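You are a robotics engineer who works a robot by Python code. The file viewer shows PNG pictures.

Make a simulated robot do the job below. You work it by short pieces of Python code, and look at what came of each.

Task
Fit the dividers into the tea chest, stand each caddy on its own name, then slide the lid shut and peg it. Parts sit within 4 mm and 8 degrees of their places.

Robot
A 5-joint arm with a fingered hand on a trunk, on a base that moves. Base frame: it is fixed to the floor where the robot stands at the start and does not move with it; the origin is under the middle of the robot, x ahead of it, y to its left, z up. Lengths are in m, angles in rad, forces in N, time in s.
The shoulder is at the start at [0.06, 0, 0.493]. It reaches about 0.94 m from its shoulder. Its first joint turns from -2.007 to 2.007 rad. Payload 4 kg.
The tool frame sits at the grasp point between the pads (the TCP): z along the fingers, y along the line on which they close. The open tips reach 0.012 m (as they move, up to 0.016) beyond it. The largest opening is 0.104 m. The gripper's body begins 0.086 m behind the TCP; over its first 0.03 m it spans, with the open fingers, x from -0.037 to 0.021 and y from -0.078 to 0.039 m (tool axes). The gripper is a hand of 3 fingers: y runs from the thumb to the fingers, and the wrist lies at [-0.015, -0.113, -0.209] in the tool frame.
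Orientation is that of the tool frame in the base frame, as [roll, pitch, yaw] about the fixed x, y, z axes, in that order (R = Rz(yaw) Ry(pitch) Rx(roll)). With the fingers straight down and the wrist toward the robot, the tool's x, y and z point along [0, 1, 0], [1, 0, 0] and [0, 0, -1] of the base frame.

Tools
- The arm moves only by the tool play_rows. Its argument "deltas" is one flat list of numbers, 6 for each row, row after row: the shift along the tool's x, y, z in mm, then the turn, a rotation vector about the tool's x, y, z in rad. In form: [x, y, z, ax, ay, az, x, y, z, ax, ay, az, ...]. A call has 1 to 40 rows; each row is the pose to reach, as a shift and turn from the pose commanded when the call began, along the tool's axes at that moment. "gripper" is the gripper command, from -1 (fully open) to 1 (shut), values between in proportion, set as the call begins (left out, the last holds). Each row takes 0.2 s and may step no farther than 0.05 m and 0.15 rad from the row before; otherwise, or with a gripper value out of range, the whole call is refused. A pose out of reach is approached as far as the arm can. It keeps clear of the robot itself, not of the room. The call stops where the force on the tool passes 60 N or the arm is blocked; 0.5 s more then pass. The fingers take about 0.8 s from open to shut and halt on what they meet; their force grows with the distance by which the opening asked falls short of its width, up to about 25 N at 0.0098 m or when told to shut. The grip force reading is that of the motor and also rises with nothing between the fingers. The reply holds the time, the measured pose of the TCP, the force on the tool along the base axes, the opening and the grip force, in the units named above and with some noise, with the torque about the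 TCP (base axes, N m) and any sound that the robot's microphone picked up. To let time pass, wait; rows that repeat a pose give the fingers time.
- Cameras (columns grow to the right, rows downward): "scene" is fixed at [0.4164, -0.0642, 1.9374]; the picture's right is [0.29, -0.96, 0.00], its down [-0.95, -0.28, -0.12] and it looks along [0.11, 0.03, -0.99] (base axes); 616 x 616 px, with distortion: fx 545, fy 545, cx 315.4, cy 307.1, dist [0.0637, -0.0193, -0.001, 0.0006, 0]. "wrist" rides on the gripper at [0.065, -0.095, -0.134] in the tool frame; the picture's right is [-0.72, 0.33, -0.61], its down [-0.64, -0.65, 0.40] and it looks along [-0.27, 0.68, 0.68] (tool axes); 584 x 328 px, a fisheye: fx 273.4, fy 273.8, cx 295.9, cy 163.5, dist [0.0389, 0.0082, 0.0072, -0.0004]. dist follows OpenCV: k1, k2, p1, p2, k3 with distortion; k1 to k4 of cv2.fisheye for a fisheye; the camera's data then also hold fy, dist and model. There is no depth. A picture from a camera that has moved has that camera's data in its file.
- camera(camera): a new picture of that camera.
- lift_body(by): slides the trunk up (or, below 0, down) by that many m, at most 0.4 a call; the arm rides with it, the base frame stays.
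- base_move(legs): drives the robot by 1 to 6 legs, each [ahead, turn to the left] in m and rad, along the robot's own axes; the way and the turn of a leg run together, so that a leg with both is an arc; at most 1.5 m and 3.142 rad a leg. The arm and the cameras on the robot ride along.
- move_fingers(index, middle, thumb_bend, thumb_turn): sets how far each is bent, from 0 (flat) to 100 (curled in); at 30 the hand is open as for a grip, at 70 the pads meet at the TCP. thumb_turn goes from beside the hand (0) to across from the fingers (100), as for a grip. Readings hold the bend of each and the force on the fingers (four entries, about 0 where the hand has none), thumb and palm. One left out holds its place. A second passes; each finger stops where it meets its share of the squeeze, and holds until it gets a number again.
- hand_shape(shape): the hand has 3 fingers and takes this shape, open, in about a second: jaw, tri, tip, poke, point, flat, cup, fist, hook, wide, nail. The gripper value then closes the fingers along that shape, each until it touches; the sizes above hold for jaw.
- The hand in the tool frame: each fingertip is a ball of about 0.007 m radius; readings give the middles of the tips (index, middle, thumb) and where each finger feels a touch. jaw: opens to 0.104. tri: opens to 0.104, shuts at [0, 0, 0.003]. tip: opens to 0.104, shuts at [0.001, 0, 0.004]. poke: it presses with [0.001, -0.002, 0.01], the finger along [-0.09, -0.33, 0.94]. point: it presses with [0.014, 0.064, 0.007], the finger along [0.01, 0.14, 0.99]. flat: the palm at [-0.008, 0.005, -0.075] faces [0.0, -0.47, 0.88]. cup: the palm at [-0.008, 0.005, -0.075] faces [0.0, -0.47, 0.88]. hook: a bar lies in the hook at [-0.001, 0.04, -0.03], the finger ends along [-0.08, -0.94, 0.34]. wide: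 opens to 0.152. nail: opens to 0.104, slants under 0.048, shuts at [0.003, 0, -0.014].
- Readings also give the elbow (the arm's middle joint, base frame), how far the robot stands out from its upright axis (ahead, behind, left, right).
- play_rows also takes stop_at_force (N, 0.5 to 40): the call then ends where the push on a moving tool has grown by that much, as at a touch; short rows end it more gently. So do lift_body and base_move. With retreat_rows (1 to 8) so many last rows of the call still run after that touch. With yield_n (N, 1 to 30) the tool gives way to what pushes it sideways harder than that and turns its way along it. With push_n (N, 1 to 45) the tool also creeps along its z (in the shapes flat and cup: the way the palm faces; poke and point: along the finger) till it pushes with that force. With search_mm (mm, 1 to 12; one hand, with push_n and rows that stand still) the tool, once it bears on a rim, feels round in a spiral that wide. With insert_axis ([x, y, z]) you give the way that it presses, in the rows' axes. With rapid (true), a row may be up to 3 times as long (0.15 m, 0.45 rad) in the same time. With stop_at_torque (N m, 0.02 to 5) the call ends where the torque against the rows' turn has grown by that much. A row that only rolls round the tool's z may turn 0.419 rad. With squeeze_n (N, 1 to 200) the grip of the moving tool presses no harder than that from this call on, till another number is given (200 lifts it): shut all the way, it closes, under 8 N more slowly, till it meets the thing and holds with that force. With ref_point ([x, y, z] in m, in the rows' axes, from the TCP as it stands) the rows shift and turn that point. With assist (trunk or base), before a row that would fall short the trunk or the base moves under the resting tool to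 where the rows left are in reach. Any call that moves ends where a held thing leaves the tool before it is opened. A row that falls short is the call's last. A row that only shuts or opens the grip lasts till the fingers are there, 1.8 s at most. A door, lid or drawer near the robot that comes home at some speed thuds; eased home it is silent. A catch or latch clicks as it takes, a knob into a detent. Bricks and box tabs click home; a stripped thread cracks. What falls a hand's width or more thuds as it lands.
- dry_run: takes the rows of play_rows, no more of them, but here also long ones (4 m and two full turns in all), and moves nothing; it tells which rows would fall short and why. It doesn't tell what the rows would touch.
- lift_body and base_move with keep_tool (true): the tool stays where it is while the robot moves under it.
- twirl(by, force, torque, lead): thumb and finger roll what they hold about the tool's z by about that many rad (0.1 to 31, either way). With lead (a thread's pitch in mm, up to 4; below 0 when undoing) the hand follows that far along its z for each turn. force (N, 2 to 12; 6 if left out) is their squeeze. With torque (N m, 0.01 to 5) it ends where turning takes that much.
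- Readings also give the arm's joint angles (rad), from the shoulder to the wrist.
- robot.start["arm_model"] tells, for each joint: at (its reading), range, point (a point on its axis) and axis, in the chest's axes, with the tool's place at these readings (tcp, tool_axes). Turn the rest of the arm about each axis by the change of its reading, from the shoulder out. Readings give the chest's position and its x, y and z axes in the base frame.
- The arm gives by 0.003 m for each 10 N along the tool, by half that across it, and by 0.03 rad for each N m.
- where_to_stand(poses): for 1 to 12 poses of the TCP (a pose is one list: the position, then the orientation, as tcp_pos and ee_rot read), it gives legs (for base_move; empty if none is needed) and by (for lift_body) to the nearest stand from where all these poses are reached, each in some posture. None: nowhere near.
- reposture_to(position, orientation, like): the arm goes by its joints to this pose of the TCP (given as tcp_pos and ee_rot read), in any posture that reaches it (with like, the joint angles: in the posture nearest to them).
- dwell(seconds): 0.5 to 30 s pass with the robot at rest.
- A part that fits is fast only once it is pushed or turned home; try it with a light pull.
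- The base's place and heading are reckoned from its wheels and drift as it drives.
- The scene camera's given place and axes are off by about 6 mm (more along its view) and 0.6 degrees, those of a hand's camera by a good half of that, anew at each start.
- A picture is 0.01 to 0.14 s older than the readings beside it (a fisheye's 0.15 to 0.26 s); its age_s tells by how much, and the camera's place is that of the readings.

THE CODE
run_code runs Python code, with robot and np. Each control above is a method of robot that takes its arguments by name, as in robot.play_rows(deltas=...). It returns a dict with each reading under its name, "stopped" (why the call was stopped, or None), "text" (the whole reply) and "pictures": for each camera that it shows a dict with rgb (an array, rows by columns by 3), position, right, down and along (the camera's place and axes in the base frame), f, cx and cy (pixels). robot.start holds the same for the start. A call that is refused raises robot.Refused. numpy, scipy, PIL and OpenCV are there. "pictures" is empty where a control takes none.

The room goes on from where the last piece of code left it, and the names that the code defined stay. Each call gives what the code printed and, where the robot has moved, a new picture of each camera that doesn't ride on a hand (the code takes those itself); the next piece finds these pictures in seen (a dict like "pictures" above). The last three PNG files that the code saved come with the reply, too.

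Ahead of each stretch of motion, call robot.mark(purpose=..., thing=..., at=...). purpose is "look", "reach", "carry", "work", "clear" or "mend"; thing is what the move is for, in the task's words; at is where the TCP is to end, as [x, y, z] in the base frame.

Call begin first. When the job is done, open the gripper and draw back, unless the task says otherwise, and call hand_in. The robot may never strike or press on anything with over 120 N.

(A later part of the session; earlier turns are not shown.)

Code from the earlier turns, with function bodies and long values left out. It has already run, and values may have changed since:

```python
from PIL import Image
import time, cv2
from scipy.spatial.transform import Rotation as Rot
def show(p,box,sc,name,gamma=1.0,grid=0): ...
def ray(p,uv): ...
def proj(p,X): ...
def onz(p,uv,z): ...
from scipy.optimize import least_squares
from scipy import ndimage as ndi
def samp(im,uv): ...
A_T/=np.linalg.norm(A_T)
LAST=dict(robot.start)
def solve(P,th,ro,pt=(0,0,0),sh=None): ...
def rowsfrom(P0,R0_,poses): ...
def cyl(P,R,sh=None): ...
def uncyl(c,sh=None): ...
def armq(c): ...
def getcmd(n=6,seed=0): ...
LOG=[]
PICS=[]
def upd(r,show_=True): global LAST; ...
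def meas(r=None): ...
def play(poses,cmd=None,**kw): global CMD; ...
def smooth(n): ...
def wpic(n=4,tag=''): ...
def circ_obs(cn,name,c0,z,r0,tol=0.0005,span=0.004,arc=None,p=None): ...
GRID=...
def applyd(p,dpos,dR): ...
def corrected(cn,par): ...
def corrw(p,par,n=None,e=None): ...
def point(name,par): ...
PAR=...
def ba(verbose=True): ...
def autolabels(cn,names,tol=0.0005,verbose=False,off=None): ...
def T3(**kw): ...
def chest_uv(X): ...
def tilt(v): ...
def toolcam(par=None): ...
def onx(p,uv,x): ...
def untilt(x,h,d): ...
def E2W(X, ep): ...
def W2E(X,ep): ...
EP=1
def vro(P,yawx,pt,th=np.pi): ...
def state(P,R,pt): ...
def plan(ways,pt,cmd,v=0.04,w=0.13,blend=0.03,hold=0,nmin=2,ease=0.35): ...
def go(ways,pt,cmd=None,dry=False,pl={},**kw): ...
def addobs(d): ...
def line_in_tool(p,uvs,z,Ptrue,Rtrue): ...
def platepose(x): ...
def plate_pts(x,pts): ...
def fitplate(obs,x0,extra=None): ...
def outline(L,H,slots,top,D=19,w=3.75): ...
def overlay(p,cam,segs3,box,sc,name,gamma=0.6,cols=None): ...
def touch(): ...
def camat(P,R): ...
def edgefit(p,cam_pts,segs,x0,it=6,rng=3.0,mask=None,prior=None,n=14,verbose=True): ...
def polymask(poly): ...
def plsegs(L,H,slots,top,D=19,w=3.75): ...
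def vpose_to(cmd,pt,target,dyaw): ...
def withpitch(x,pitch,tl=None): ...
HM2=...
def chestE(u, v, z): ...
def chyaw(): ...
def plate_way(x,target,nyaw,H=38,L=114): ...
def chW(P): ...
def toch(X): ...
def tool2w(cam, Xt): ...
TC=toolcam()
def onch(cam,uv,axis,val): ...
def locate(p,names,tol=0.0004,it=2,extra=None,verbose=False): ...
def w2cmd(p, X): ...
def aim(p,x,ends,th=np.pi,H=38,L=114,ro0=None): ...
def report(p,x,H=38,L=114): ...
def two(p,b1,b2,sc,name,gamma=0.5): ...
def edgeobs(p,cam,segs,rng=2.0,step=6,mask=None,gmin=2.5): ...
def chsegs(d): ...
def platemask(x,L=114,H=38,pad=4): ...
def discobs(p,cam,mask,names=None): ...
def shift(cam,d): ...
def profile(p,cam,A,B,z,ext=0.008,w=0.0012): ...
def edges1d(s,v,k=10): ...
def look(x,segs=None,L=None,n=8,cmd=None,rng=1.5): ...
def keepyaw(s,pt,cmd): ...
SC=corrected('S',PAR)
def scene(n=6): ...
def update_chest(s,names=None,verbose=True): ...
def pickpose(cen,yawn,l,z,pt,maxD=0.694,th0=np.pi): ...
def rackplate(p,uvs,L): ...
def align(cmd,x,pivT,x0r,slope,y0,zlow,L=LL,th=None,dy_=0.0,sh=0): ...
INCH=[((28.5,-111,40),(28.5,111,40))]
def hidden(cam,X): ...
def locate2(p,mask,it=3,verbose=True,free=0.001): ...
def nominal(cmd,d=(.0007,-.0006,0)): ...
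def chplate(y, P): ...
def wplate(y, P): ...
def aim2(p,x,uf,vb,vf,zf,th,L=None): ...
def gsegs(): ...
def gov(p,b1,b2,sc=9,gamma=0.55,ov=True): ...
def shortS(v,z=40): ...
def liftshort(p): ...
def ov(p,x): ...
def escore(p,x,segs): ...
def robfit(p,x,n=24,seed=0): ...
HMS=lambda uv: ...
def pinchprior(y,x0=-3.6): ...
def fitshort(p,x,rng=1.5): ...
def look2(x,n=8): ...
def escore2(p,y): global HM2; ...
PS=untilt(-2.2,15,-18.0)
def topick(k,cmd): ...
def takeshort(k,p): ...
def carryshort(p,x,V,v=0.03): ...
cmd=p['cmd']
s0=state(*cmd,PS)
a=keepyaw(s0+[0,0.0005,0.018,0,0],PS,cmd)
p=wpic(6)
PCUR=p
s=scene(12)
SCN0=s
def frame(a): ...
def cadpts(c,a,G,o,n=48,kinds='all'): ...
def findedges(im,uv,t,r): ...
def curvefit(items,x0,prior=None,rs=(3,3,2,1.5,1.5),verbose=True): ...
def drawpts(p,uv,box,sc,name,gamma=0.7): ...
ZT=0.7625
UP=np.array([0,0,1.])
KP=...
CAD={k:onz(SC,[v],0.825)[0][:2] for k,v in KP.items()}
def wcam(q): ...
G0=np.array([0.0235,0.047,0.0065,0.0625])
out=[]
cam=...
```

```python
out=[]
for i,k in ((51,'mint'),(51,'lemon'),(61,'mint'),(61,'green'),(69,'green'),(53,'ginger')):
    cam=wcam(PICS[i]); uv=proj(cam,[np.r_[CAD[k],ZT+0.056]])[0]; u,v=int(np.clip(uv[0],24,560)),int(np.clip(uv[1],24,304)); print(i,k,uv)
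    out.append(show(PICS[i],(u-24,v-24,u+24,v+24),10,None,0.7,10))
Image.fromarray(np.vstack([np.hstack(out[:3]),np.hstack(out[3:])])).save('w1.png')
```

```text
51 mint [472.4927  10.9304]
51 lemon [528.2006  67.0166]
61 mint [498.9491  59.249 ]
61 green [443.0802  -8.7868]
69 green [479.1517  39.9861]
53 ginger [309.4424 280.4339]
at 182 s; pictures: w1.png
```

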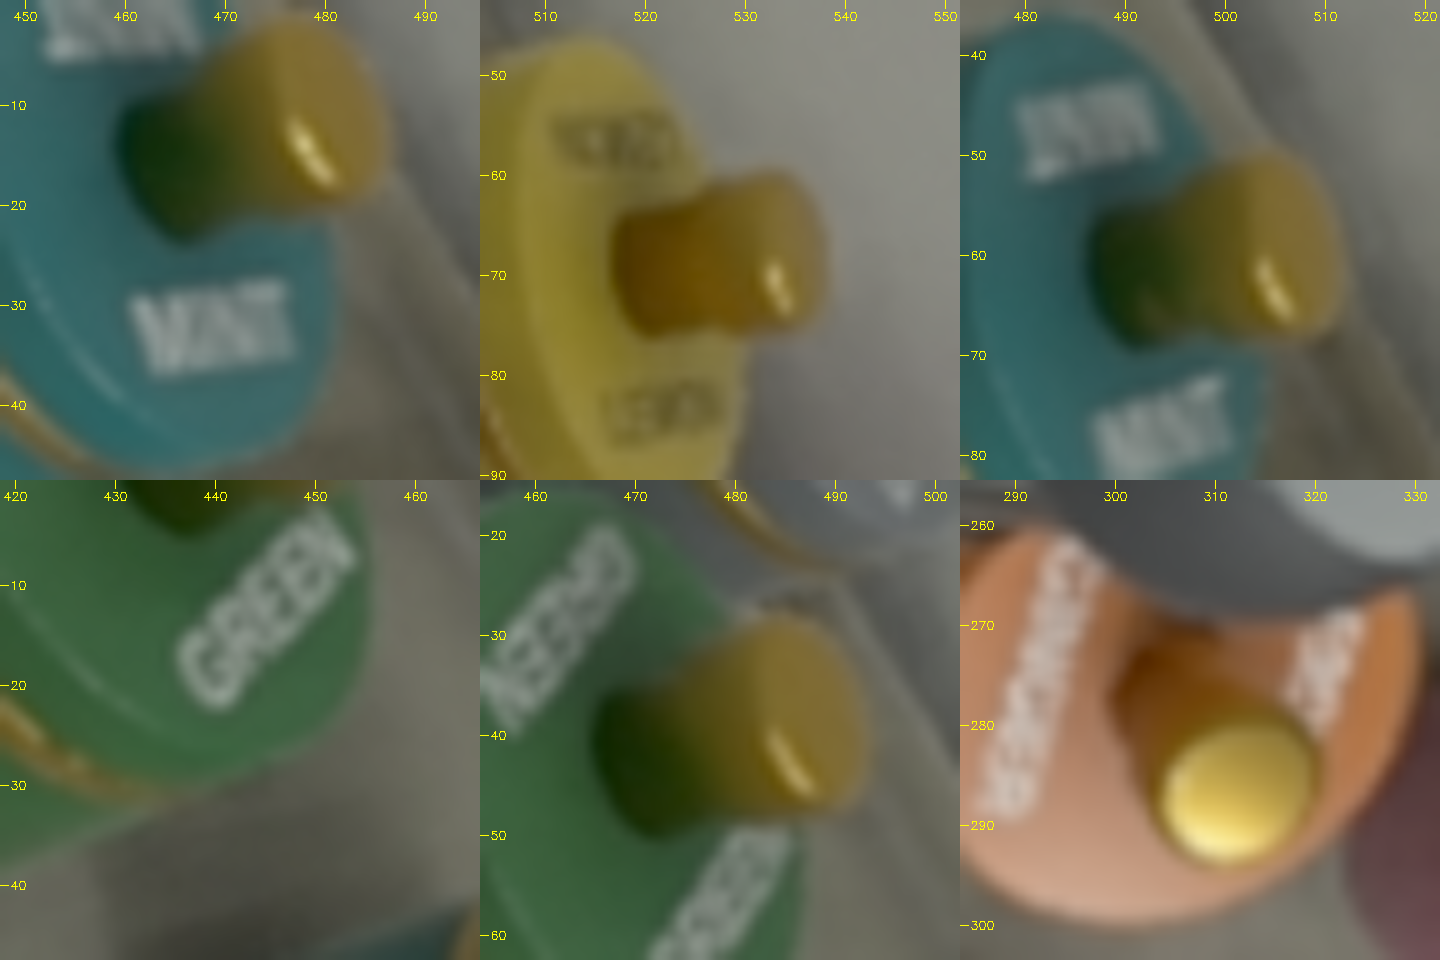

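```python
def cadpts(c,a,G,o,n=48):
    R_,H_,r_,K_=G[:4]; rs_=G[4] if len(G)>4 else r_-0.001; a=a/np.linalg.norm(a); d=o-c; hz=d@a; e1=d-hz*a; D=np.linalg.norm(e1); e1=e1/D; e2=np.cross(a,e1)
    X=[];T=[];Kd=[]
    def circ(r,z,ph,k):
        X.append(c+z*a+r*(np.cos(ph)[:,None]*e1+np.sin(ph)[:,None]*e2)); T.append(-np.sin(ph)[:,None]*e1+np.cos(ph)[:,None]*e2); Kd.append(np.full(len(ph),k))
    def sil(r,z0,z1,m,k):
        for sg in(1,-1):
            ph=sg*np.arccos(min(r/D,1)); z=np.linspace(z0,z1,m+2)[1:-1]
            X.append(c+z[:,None]*a+r*(np.cos(ph)*e1+np.sin(ph)*e2)); T.append(np.tile(a,(m,1))); Kd.append(np.full(m,k))
    pb=np.arccos(min(R_/D,1)); pk=np.arccos(min(r_/D,1))
    circ(R_-0.0003,H_-0.0003,np.linspace(pb,2*np.pi-pb,n//2),0); circ(R_,0.0003,np.linspace(-pb,pb,n//2)*0.95,2); sil(R_,0,H_,n//5,3)
    circ(r_-0.0003,K_-0.0003,np.linspace(pk,2*np.pi-pk,n//4),4); circ(rs_,H_,np.linspace(-pk,pk,n//6)*0.85,5); sil(r_,K_-0.006,K_-0.001,2,6)
    X=np.concatenate(X);T=np.concatenate(T);Kd=np.concatenate(Kd)
    q=X-c; t=np.linspace(0.004,0.25,40)[:,None,None]; w=q[None]+(d-q)[None]*t; zz=w@a; rr=np.linalg.norm(w-zz[...,None]*a,axis=2)
    hid=((Kd<4)[None]&(zz>H_)&(zz<K_+0.001)&(rr<r_+0.001)).any(0)|((Kd==5)[None]&(zz>K_-0.007)&(zz<K_)&(rr<r_+0.0005)).any(0)
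    return X,T,Kd,~hid
def occl(X,o,others,G,z0=ZT):
    hid=np.zeros(len(X),bool); t=np.linspace(0.0,0.6,90)[:,None,None] if np.linalg.norm(o-X[0])<0.6 else np.linspace(0,0.08,30)[:,None,None]
    w=X[None]+(o-X)[None]*t
    for c in others:
        rr=np.linalg.norm(w[...,:2]-c[:2],axis=2); zz=w[...,2]-(c[2] if len(c)>2 else z0)
        hid|=(((rr<G[0]+0.0015)&(zz<G[1]+0.001))|((rr<G[2]+0.0015)&(zz<G[3]+0.001))).any(0)
    return hid
names=list(CAD); views=[50,51,52,60,61,68,69]
G0=np.array([0.023,0.047,0.0073,0.065,0.006])
items=[]; 
def mkfn(k,vi,use):
    ki=names.index(k)
    def fn(x):
        G=x[:5]/1000; c=np.r_[x[6+2*ki:8+2*ki],x[5]]/1000
        if vi<0: cam=SCN0
        else:
            d=x[30+6*vi:36+6*vi]; P,R=BASEP[vi]; cam=camat(P+d[:3]/1000,Rot.from_rotvec(d[3:]/1000).as_matrix()@R)
        X,T,Kd,ok=cadpts(c,UP,G,cam['position'],n=40); return cam,X,T,ok&use
    return fn
BASEP=[nominal(PICS[i]['cmd'],(0,0,0))['true'] for i in views]
x0=np.r_[G0*1000,ZT*1000,np.concatenate([onz(SC,[KP[k]],0.8275)[0][:2] for k in names])*1000,np.zeros(6*len(views))]
HMBIG=polymask([(245,190),(300,135),(355,95),(380,88),(470,100),(584,130),(584,328),(430,328),(400,245),(300,265),(255,250)])
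for vi,i in enumerate(views):
    cam=camat(*BASEP[vi])
    for k in names:
        c=np.r_[CAD[k],ZT]; X,T,Kd,ok=cadpts(c,UP,G0,cam['position'],n=40); uv=proj(cam,X)
        use=~occl(X,cam['position'],[CAD[j] for j in names if j!=k],G0)&((X-cam['position'])@cam['along']>0.02)
        vis=use&ok&~HMBIG(uv)&(uv[:,0]>3)&(uv[:,0]<560)&(uv[:,1]>3)&(uv[:,1]<324)
        if vis.sum()>30: items.append((PICS[i]['rgb'],HMBIG,mkfn(k,vi,use))); print(i,k,vis.sum(),end='; ')
for k in names: items.append((SCN0['rgb'],None,mkfn(k,-1,True)))
import time; t0=time.time()
xf=curvefit(items,x0,prior=lambda x:np.r_[(x[30:].reshape(-1,6)/[1.0,1.0,1.0,3,3,3]).ravel()*0.4,(x[5]-762.5)/2],rs=(2.5,1.5,1.5))
print(time.time()-t0,np.round(xf[:6],2)); print(np.round(xf[30:].reshape(-1,6),1))
for j,k in enumerate(names): print(k,np.round(xf[6+2*j:8+2*j],1),np.round(xf[6+2*j:8+2*j]-CAD[k]*1000,1))
```

```text
50 mint 72; 50 ginger 59; 50 lemon 64; 51 mint 53; 51 ginger 44; 51 lemon 72; 52 mint 53; 52 ginger 43; 52 lemon 72; 60 mint 63; 60 ginger 42; 60 lemon 35; 60 green 53; 61 mint 72; 61 lemon 44; 61 green 33; 68 mint 34; 68 decaf 37; 68 green 72; 69 mint 46; 69 green 72; curvefit n [71, 52, 63, 53, 41, 72, 53, 42, 71, 59, 41, 32, 41, 71, 44, 30, 31, 38, 67, 42, 63, 70, 68, 63, 64, 69, 66, 61, 71, 60, 65, 62, 71] med 0.19
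22.240458011627197 [ 23.95  44.42   7.7   62.16   6.2  765.36]
[[ 1.6  0.   0.2 -1.3 -0.2 -4.3]
 [ 1.1 -0.5  1.  -1.5  0.9  1.7]
 [ 0.7 -0.3 -0.4 -2.6  0.1 -1. ]
 [ 2.4 -0.1 -0.  -1.6  2.2 -0.4]
 [ 2.4  1.   1.8 -0.3  2.6 -2.9]
 [ 0.8 -0.9  0.2 -2.2  1.5 -0.4]
 [ 0.3 -0.2 -0.1 -0.7  2.9  0.7]]
jasmine [ 647.6 -125.3] [ 0.4 -0.6]
berry [ 637.3 -197.3] [-0.1 -0.1]
spiced [ 567.4 -130.4] [0.1 0.1]
smoky [ 551.1 -202.3] [ 0.1 -0. ]
mint [ 727.  -234.9] [-0.2 -0. ]
ginger [660.9   5. ] [-0.1  0.5]
rose [583.7   1.7] [0.8 0.1]
breakfast [ 553.7 -285.1] [-0.   0.4]
lemon [ 643.7 -269.7] [0.5 0.1]
decaf [ 807.  -294.6] [-0.2 -0.2]
green [ 801.5 -223. ] [0.6 0. ]
evening [ 876.8 -234.3] [0.1 0. ]
at 182 s; pictures: none, as the robot has not moved
```

```python
GC=np.array([0.0239,0.0444,0.0076,0.0621,0.0061]); ZT=0.7650
for j,k in enumerate(names): CAD[k]=xf[6+2*j:8+2*j]/1000
THV=np.pi-np.arctan2(A_T[1],A_T[2]); print(np.degrees(THV))
PK=np.array([-0.0015,0,0.0036])   # tool point on the knob's axis, at the height of the tips
ZG=0.0530
def capose(xy,z,th,ro): return np.r_[W2E(np.r_[xy,z],EP),th,ro]
cmd=PCUR['cmd']; s0=state(*cmd,PK); print(s0)
g=capose(CAD['berry'],ZT+ZG+0.028,THV,0.0)
a=s0+[0,-0.005,0.05,-0.05,-0.03]; b=g+[0,0.01,0.04,0.03,0.0]
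robot.mark(purpose='reach',thing='berry caddy',at=[float(v) for v in solve(g[:3]-[0,0,0.028],g[3],g[4],PK)[0]])
r=go([a,b,g],PK,cmd=cmd,pl=dict(v=0.04,blend=[0.03,0.05],hold=2),gripper=0.35)
print(r['text'][-900:])
p=wpic(8); p['cmd']=CMD
show(p,(0,0,584,328),2.4,'w1.png',0.6,20)
```

```text
142.99946297767175
[0.5853 0.1517 0.8371 3.1361 0.2941]
stop: None | t 185.3 tcp [0.6383, -0.196, 0.8494] [-3.136, -0.003, 1.121] F [-0.7, 0.3, -0.1] T [-0.03, 0.02, -0.02] w 0.0325 gf 0.0
   bend [57.0, 57.0, 58.0, 100.0] ff [0.1, 0.0, 0.0, 0.0, 0.1, 0.1] tips [[0.0061, 0.024, 0.0045], [-0.0109, 0.0242, 0.0045], [0.0001, -0.0251, 0.0029]] q [0.447, 0.377, 0.0, 2.22, 0.0, -0.096, 0.002] chest [0.1321, 0.0008, 1.0408]
    {'mean force': [0.05, -0.35, -0.28], "joints allow a turn about the tool's z of": [0.0, 0.0]}
clock: 185.3
tcp_pos: [0.6383, -0.196, 0.8494]
ee_rot: [-3.136, -0.003, 1.121]
wrist_force: [-0.7, 0.3, -0.1]
mean force: [0.05, -0.35, -0.28]
torque: [-0.03, 0.02, -0.02]
grip_width: 0.0325
finger_force: 0.0
shape: jaw
bend: [57.0, 57.0, 58.0, 100.0]
finger forces: [0.1, 0.0, 0.0, 0.0, 0.1, 0.1]
fingertips: [[0.0061, 0.024, 0.0045], [-0.0109, 0.0242, 0.0045], [0.0001, -0.0251, 0.0029]]
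joint angles: [0.447, 0.377, 0.0, 2.22, 0.0, -0.096, 0.002]
elbow: [0.3362, -0.0664, 1.3419]
joints allow a turn about the tool's z of: [0.0, 0.0]
trunk travel left (down, up): [-0.555, 0.435]
robot x, y, heading: [0.1301, 0.0016, 0.001]
stands out: [0.56, 0.286, 0.326, 0.326]
chest position: [0.1321, 0.0008, 1.0408]
chest axes: [[1.0, 0.0002, 0.0001], [-0.0002, 1.0, -0.0001], [-0.0001, 0.0001, 1.0]]
at 185 s; pictures: scene, w1.png
```

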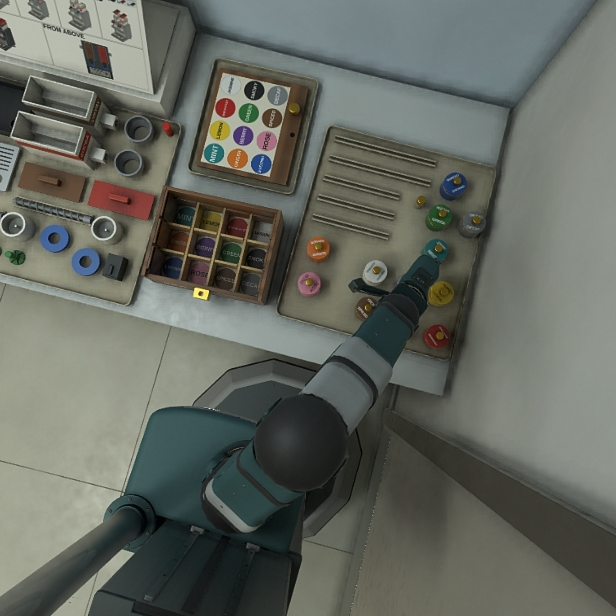

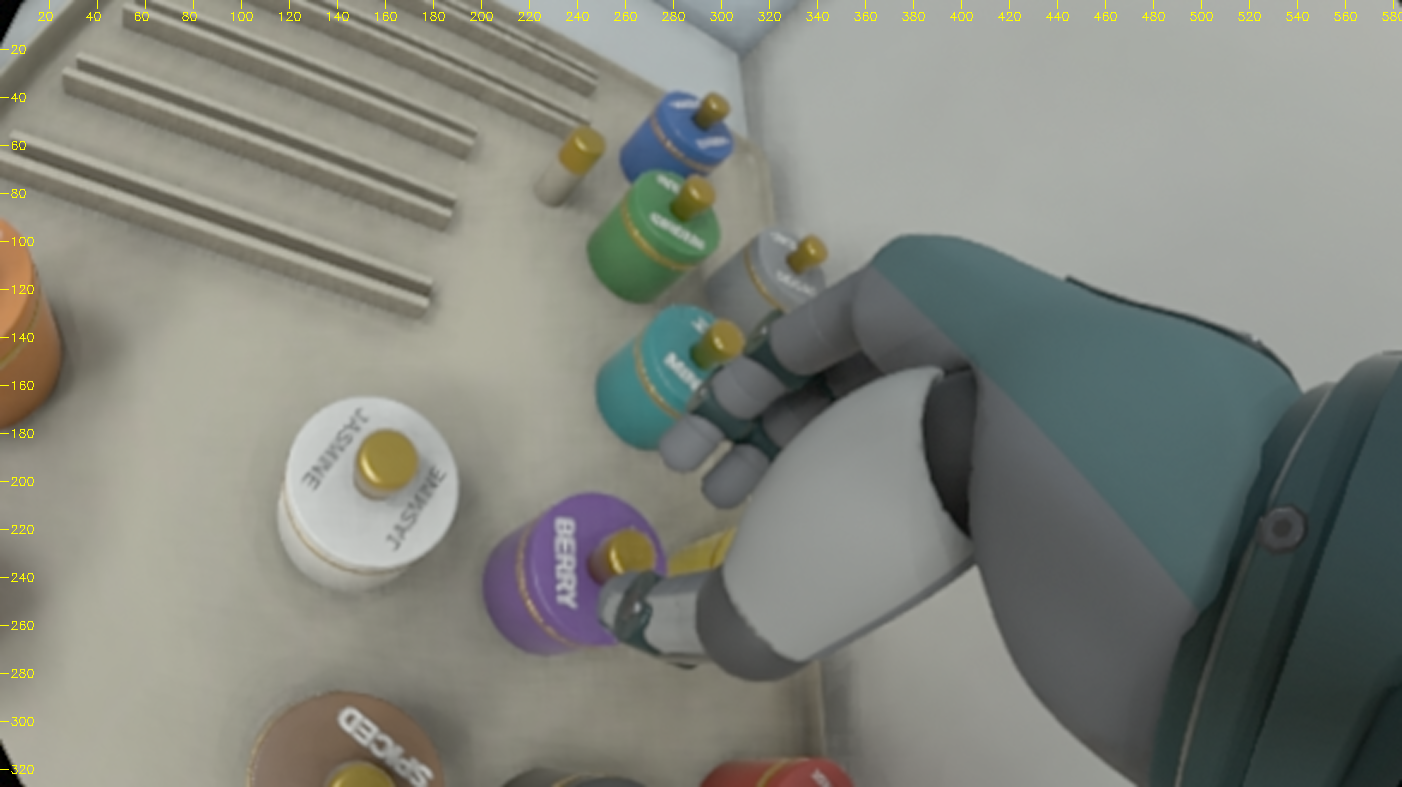

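```python
HJ=polymask([(272,183),(285,160),(318,128),(355,108),(368,94),(470,100),(584,130),(584,328),(470,328),(405,235),(335,283),(300,283),(262,274),(247,258),(247,240),(290,232),(289,203),(274,196)])
def fitcad(p,k,mask=HJ,z=None,freez=False,verbose=True,cam=None):
    cam=cam or camat(*p['cmd']); z=ZT if z is None else z
    c0=W2E(np.r_[CAD[k],z],EP); X,T,Kd,ok=cadpts(c0,UP,GC,cam['position']); use=~occl(X,cam['position'],[W2E(np.r_[CAD[j],z],EP) for j in CAD if j!=k and j not in DONE],GC)
    def fn(y):
        X,T,Kd,ok=cadpts(np.r_[y[:2],y[2]]/1000,UP,GC,cam['position']); return cam,X,T,ok&use
    y=curvefit([(p['rgb'],mask,fn)],c0*1000,prior=lambda y:(y[2]-c0[2]*1000)/(3 if freez else 0.05),verbose=verbose)
    if verbose: print(k,np.round(y,1),'vs plan',np.round(y-c0*1000,1))
    _,X,T,ok=fn(y); return y/1000,proj(cam,X[ok])
DONE=[]
U=[]
for k in('berry','jasmine','mint','green','evening','decaf'):
    y,uv=fitcad(p,k); U.append(uv); y,uv=fitcad(p,k,freez=True)
drawpts(p,np.concatenate(U+[proj(TC,np.array(LAST['fingertips']))]),(100,20,420,300),4.5,'w1.png')
show(p,(235,100,415,300),7,'w2.png',0.8,10);
```

```text
curvefit n [71] med 0.13
berry [ 634.8 -198.3  765. ] vs plan [-2.4 -0.  -0. ]
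curvefit n [71] med 0.12
berry [ 634.8 -198.4  764.8] vs plan [-2.3 -0.1 -0.2]
curvefit n [88] med 0.27
jasmine [ 644.9 -126.1  765. ] vs plan [-2.6  0.1 -0. ]
curvefit n [88] med 0.26
jasmine [ 644.9 -126.1  764.9] vs plan [-2.6  0.1 -0.1]
curvefit n [53] med 0.19
mint [ 725.3 -236.4  765. ] vs plan [-1.6 -0.6  0. ]
curvefit n [54] med 0.19
mint [ 724.9 -236.1  765.7] vs plan [-2.1 -0.2  0.7]
curvefit n [80] med 0.2
green [ 800.  -224.5  765. ] vs plan [-1.5 -0.5  0. ]
curvefit n [80] med 0.2
green [ 799.7 -224.3  765.3] vs plan [-1.8 -0.3  0.3]
curvefit n [65] med 0.13
evening [ 876.5 -236.2  765. ] vs plan [-0.2 -0.9 -0. ]
curvefit n [65] med 0.12
evening [ 877.3 -236.5  764.6] vs plan [ 0.6 -1.2 -0.4]
curvefit n [47] med 0.13
decaf [ 806.1 -296.8  765. ] vs plan [-0.9 -1.3  0. ]
curvefit n [47] med 0.13
decaf [ 805.8 -296.6  765.2] vs plan [-1.1 -1.1  0.2]
at 185 s; pictures: w1.png, w2.png
```

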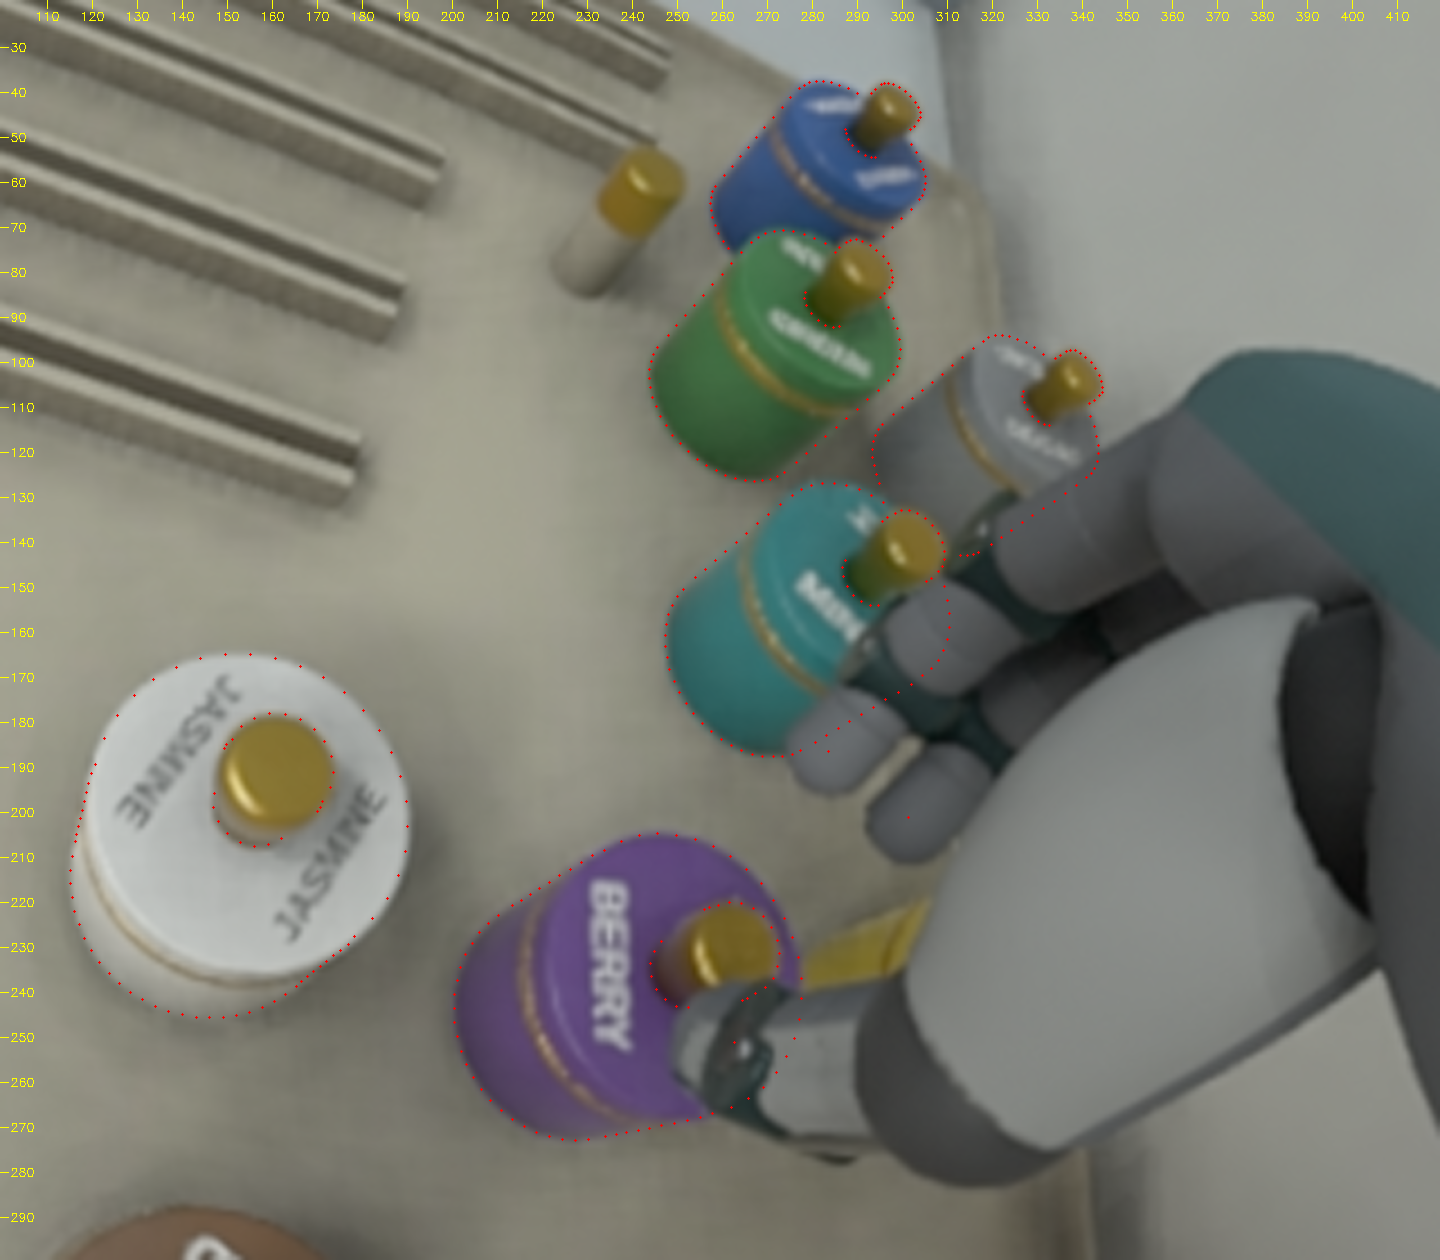

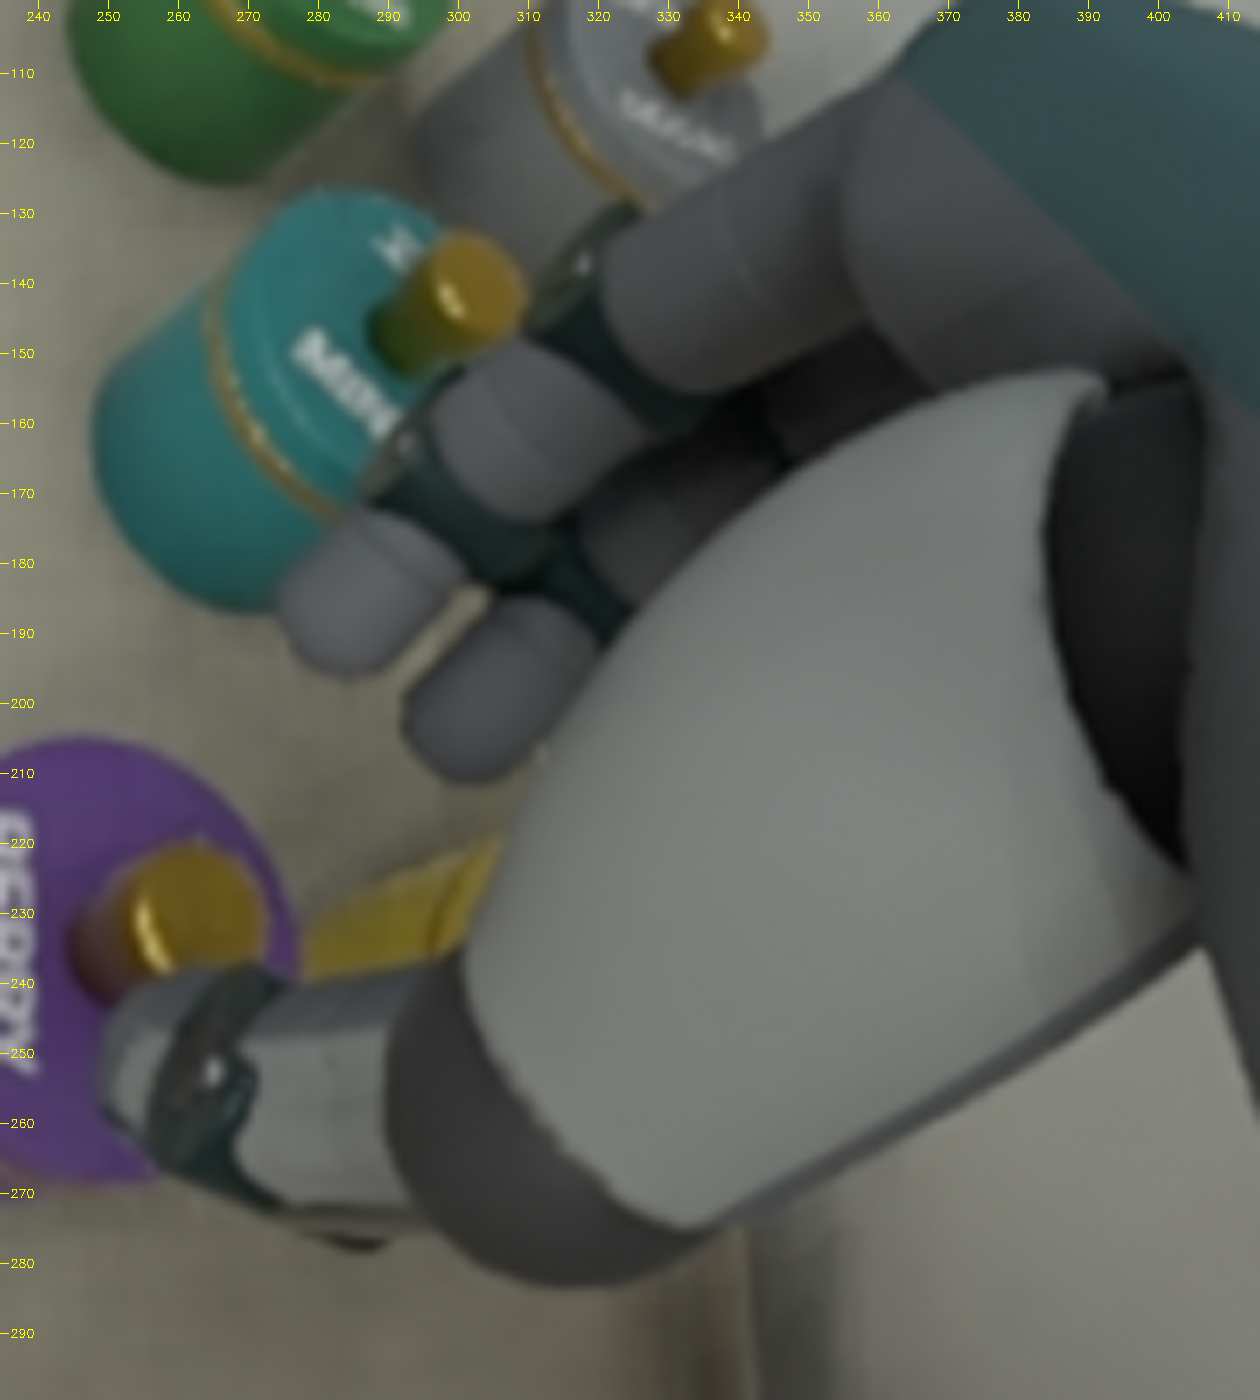

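```python
def onxx(uv,x): 
    d=ray(TC,np.array([uv],float))[0]; t=(x/1000-TC['position'][0])/d[0]; return (TC['position']+t*d)*1000,t*1000
for nm,uv,xs in (('iPIP',(317.5,138),(16,18,20)),('iDIP',(292.3,162.5),(13,15,17)),('tIP',(263.5,254),(7,9,11,13)),('tMCP',(316,256.5),(-2,0,3,6,9))):
    for x_ in xs:
        P_,t=onxx(uv,x_); print(nm,np.round(P_,1),round(t), 'mm/px',round(t/273,2))
print(TC['position'])
s=scene(8); show(s,(340,235,460,345),11,'s1.png',0.6,10);
```

```text
iPIP [ 16.   38.1 -34.6] 168 mm/px 0.62
iPIP [ 18.   32.2 -39.1] 160 mm/px 0.59
iPIP [ 20.   26.4 -43.6] 153 mm/px 0.56
iDIP [13.  35.  -7.3] 184 mm/px 0.67
iDIP [ 15.   29.7 -12.6] 176 mm/px 0.65
iDIP [ 17.   24.3 -18. ] 168 mm/px 0.62
tIP [  7.  -34.7 -15.2] 141 mm/px 0.52
tIP [  9.  -36.8 -19.6] 136 mm/px 0.5
tIP [ 11.  -38.9 -24.1] 130 mm/px 0.48
tIP [ 13.  -41.  -28.6] 125 mm/px 0.46
tMCP [ -2.  -36.2 -46. ] 120 mm/px 0.44
tMCP [  0.  -37.9 -48.8] 116 mm/px 0.43
tMCP [  3.  -40.5 -53.1] 110 mm/px 0.4
tMCP [  6.  -43.2 -57.3] 105 mm/px 0.38
tMCP [  9.  -45.8 -61.6] 99 mm/px 0.36
[ 0.06   -0.0903 -0.1335]
at 185 s; pictures: s1.png
```

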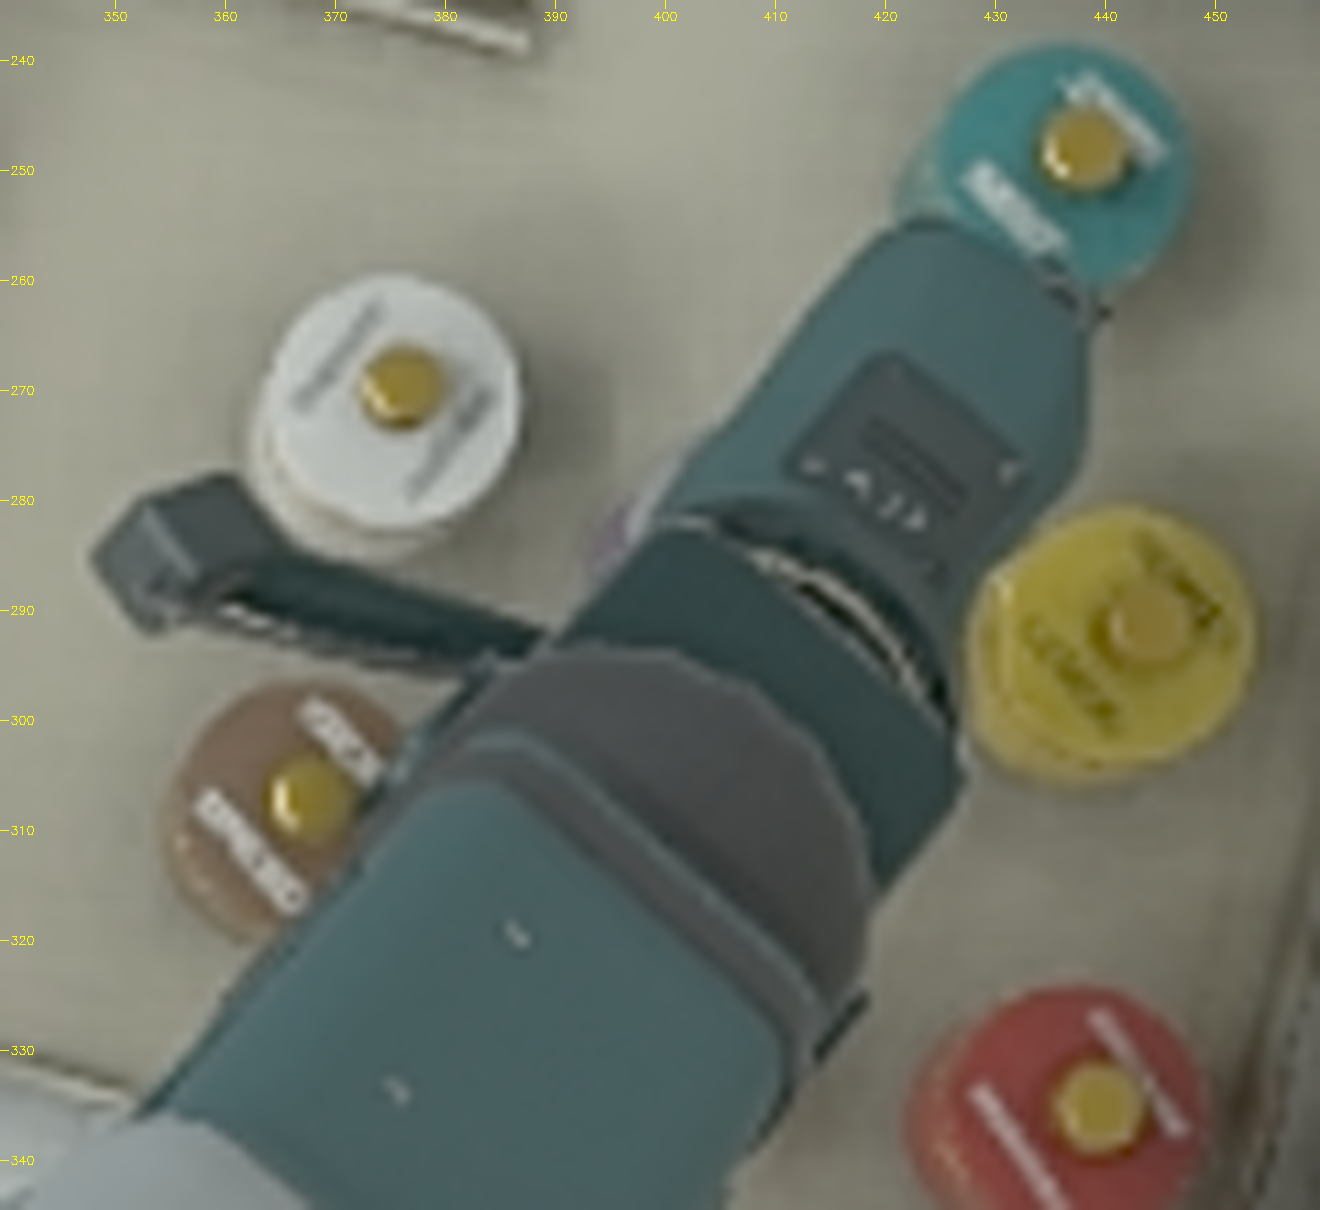

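```python
y,_=fitcad(p,'berry',verbose=False)
g=np.r_[y[:2],y[2]+0.0545,THV,0.0]
r=go([g+[0,0,0.014,0,0],g],PK,cmd=p['cmd'],pl=dict(v=0.014,blend=0.005,hold=0),gripper=0.45)
r=play([CMD],CMD,gripper=1,squeeze_n=12); print(LOG[-1].get('touch'))
p=wpic(6); p['cmd']=CMD
show(p,(190,120,400,310),6,'w1.png',0.7,10);
```

```text
stop: None | t 186.3 tcp [0.6359, -0.1957, 0.8241] [-3.136, -0.001, 1.121] F [-0.2, 0.6, -0.2] T [-0.01, -0.01, 0.0] w 0.0296 gf 0.0
   bend [59.0, 59.0, 58.0, 100.0] ff [0.1, 0.0, 0.0, 0.0, 0.0, 0.1] tips [[0.0059, 0.0206, 0.004], [-0.0108, 0.0212, 0.0041], [-0.0004, -0.0222, 0.0026]] q [0.449, 0.442, 0.0, 2.229, 0.0, -0.169, 0.0] chest [0.1324, 0.0007, 1.0408]
    {"joints allow a turn about the tool's z of": [0.0, 0.0]}
stop: None | t 188.0 tcp [0.6358, -0.1956, 0.8243] [-3.136, -0.001, 1.121] F [0.4, 0.6, -0.1] T [0.01, -0.02, 0.01] w 0.0101 gf 8.8
   bend [67.0, 69.0, 64.0, 100.0] ff [4.9, 2.6, 0.0, 0.1, 6.9, 0.0] tips [[0.0066, 0.0096, 0.0041], [-0.0116, 0.0079, 0.0039], [-0.0001, -0.0146, 0.0027]] q [0.449, 0.442, 0.0, 2.229, 0.0, -0.169, 0.0] chest [0.1322, 0.0007, 1.0408]
    {'mean force': [-0.2, -0.22, -0.09], 'touch': [[0.0037, 0.0076, 0.0024], [-0.0075, 0.0045, 0.0034], [-0.0011, -0.0075, 0.003]], "joints allow a turn about the tool's z of": [0.0, 0.0]}
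[[0.0037, 0.0076, 0.0024], [-0.0075, 0.0045, 0.0034], [-0.0011, -0.0075, 0.003]]
at 188 s; pictures: scene, w1.png
```

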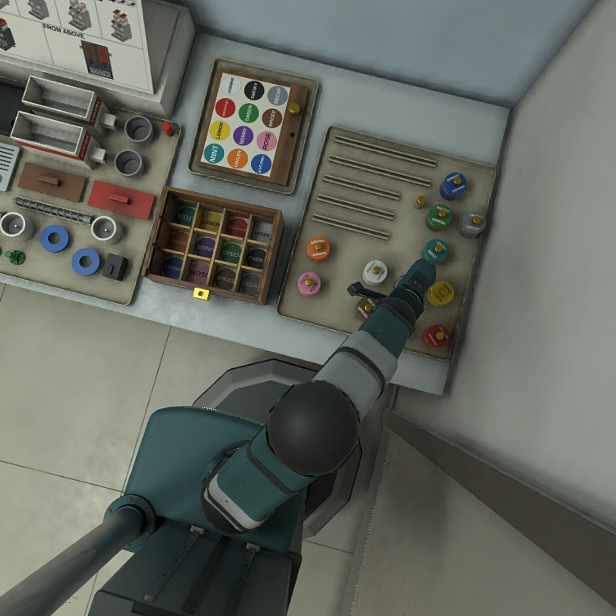

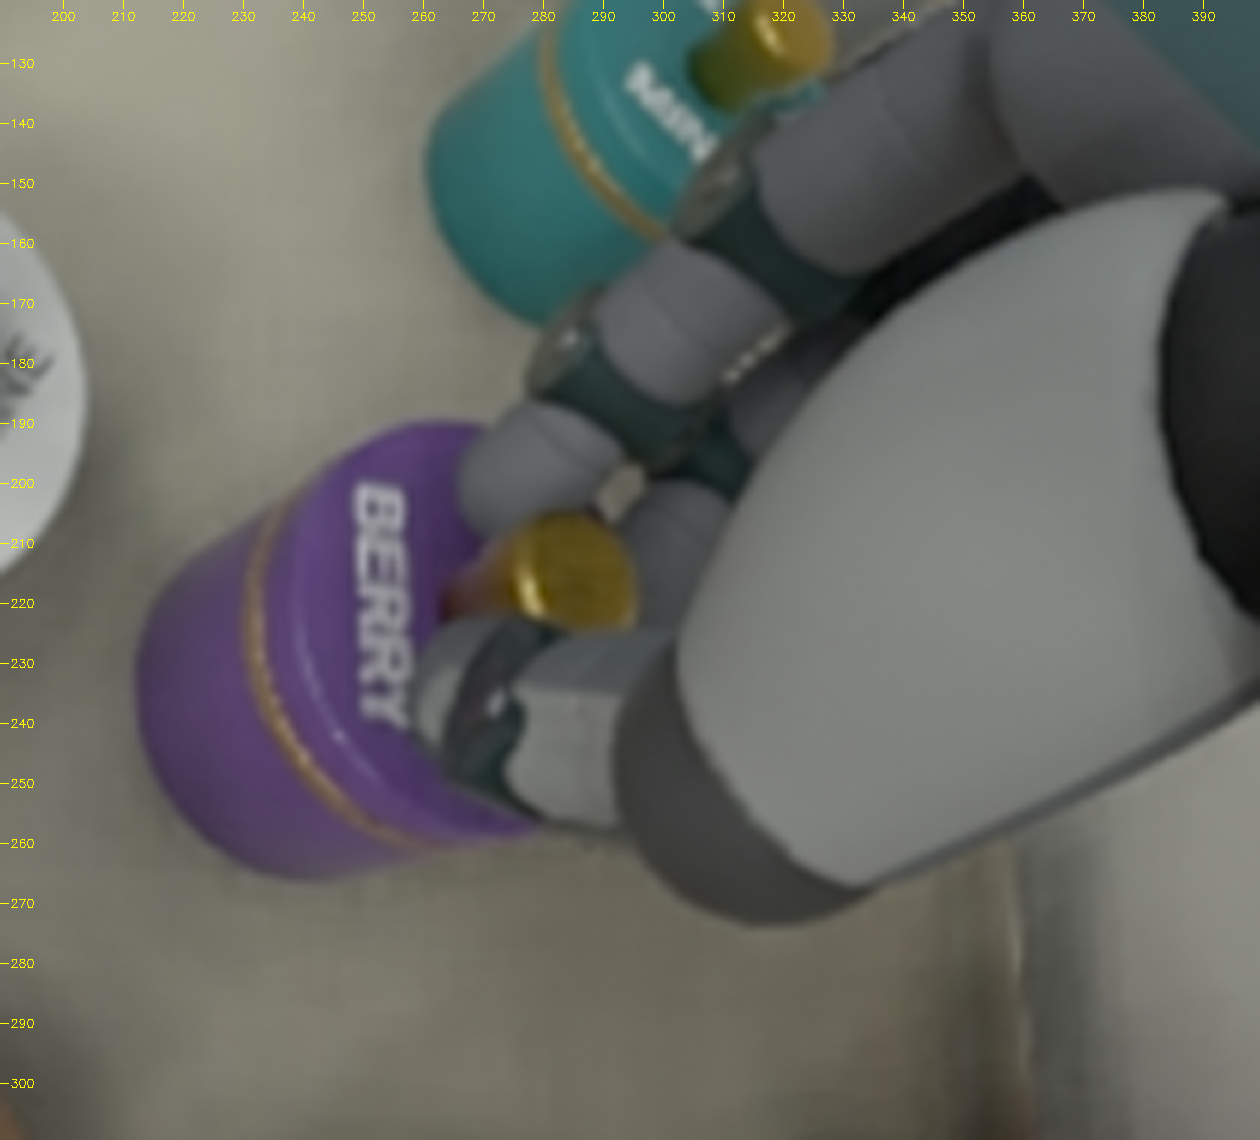

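```python
HG=polymask([(264,198),(275,178),(300,152),(315,133),(355,108),(368,94),(470,100),(584,130),(584,328),(470,328),(405,240),(335,272),(310,278),(290,262),(275,258),(260,248),(256,236),(262,221),(280,221),(294,224),(297,210),(285,203),(272,211),(265,205)])
def cadpose(y):
    "y: knob point (mm, tool; 54 mm over the base) and tilt rotvec (x,y); returns base centre and axis in the tool frame"
    a=Rot.from_rotvec([y[3],y[4],0]).apply([0,0,-1.]); return y[:3]/1000-0.054*a,a
def inhand(p,y0,mask=None,sd=(1.5,2.0,1.5,0.1,0.1),verbose=True,rs=(4,3,2,1.5,1.5),hide=None):
    mask=mask or HG
    def fn(y):
        c,a=cadpose(y); X,T,Kd,ok=cadpts(c,a,GC,TC['position'],n=80)
        if hide is not None: ok=ok&~hide(X)
        return TC,X,T,ok&(Kd!=5)
    y=curvefit([(p['rgb'],mask,fn)],y0,prior=lambda y:0.4*(y-y0)/np.array(sd),rs=rs,verbose=False)
    _,X,T,ok=fn(y); uv=proj(TC,X[ok]); p['cuv']=uv[~mask(uv)]
    if verbose: print('in hand',np.round(y[:3],1),np.round(np.degrees(y[3:]),1))
    return y
yh=inhand(p,np.r_[-1.5,-1,4,0,0]); drawpts(p,p['cuv'],(190,120,400,310),6,'w2.png')
update_chest(scene()); print(PAR['CH'])
def cell(k,z,du=0,dv=0): u,v=np.array(GRID[k])*57; return chW([u+du,v+dv,z])[0]
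cmd=p['cmd']; pb,_=cadpose(yh); s0=state(*cmd,pb)
g=np.r_[W2E(cell('berry',47),EP)-[0.0007,-0.0002,0],THV,0]
a=s0+[0,0,0.105,0,0]; b=g.copy(); b[2]=0.872
robot.mark(purpose='carry',thing='berry caddy',at=[float(v) for v in solve(g[:3]-[0,0,0.047],g[3],g[4],pb)[0]])
r=go([a,b,g],pb,cmd=cmd,pl=dict(v=0.04,blend=[0.04,0.03],hold=2)); print(LOG[-1].get('touch'))
p=wpic(8); p['cmd']=CMD
yh=inhand(p,yh)
drawpts(p,p['cuv'],(0,0,584,328),2.5,'w1.png');
```

```text
in hand [-1.4  2.3  6.1] [2.1 0.2]
few []
[0.5993 0.2117 0.7702 0.0792 0.0571]
stop: None | t 192.7 tcp [0.595, 0.2397, 0.8771] [-3.141, -0.003, 2.069] F [0.9, -0.1, -0.2] T [0.01, 0.0, 0.01] w 0.0083 gf 12.2
   bend [68.0, 70.0, 65.0, 100.0] ff [7.0, 4.4, 0.0, 0.0, 9.5, 0.0] tips [[0.0066, 0.0096, 0.0041], [-0.0116, 0.0079, 0.0039], [-0.0007, -0.013, 0.0031]] q [-0.503, 0.267, 0.0, 2.279, 0.0, -0.051, 0.003] chest [0.1322, 0.0009, 1.0408]
    {'mean force': [-0.02, 0.27, -0.6], 'touch': [[0.0032, 0.0066, 0.003], [-0.0067, 0.0052, 0.0028], [0.0, -0.0082, 0.0029]], "joints allow a turn about the tool's z of": [0.0, 0.0]}
[[0.0032, 0.0066, 0.003], [-0.0067, 0.0052, 0.0028], [0.0, -0.0082, 0.0029]]
in hand [-1.4  2.   6.2] [-2.4  1.3]
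at 193 s; pictures: scene, w2.png, w1.png
```

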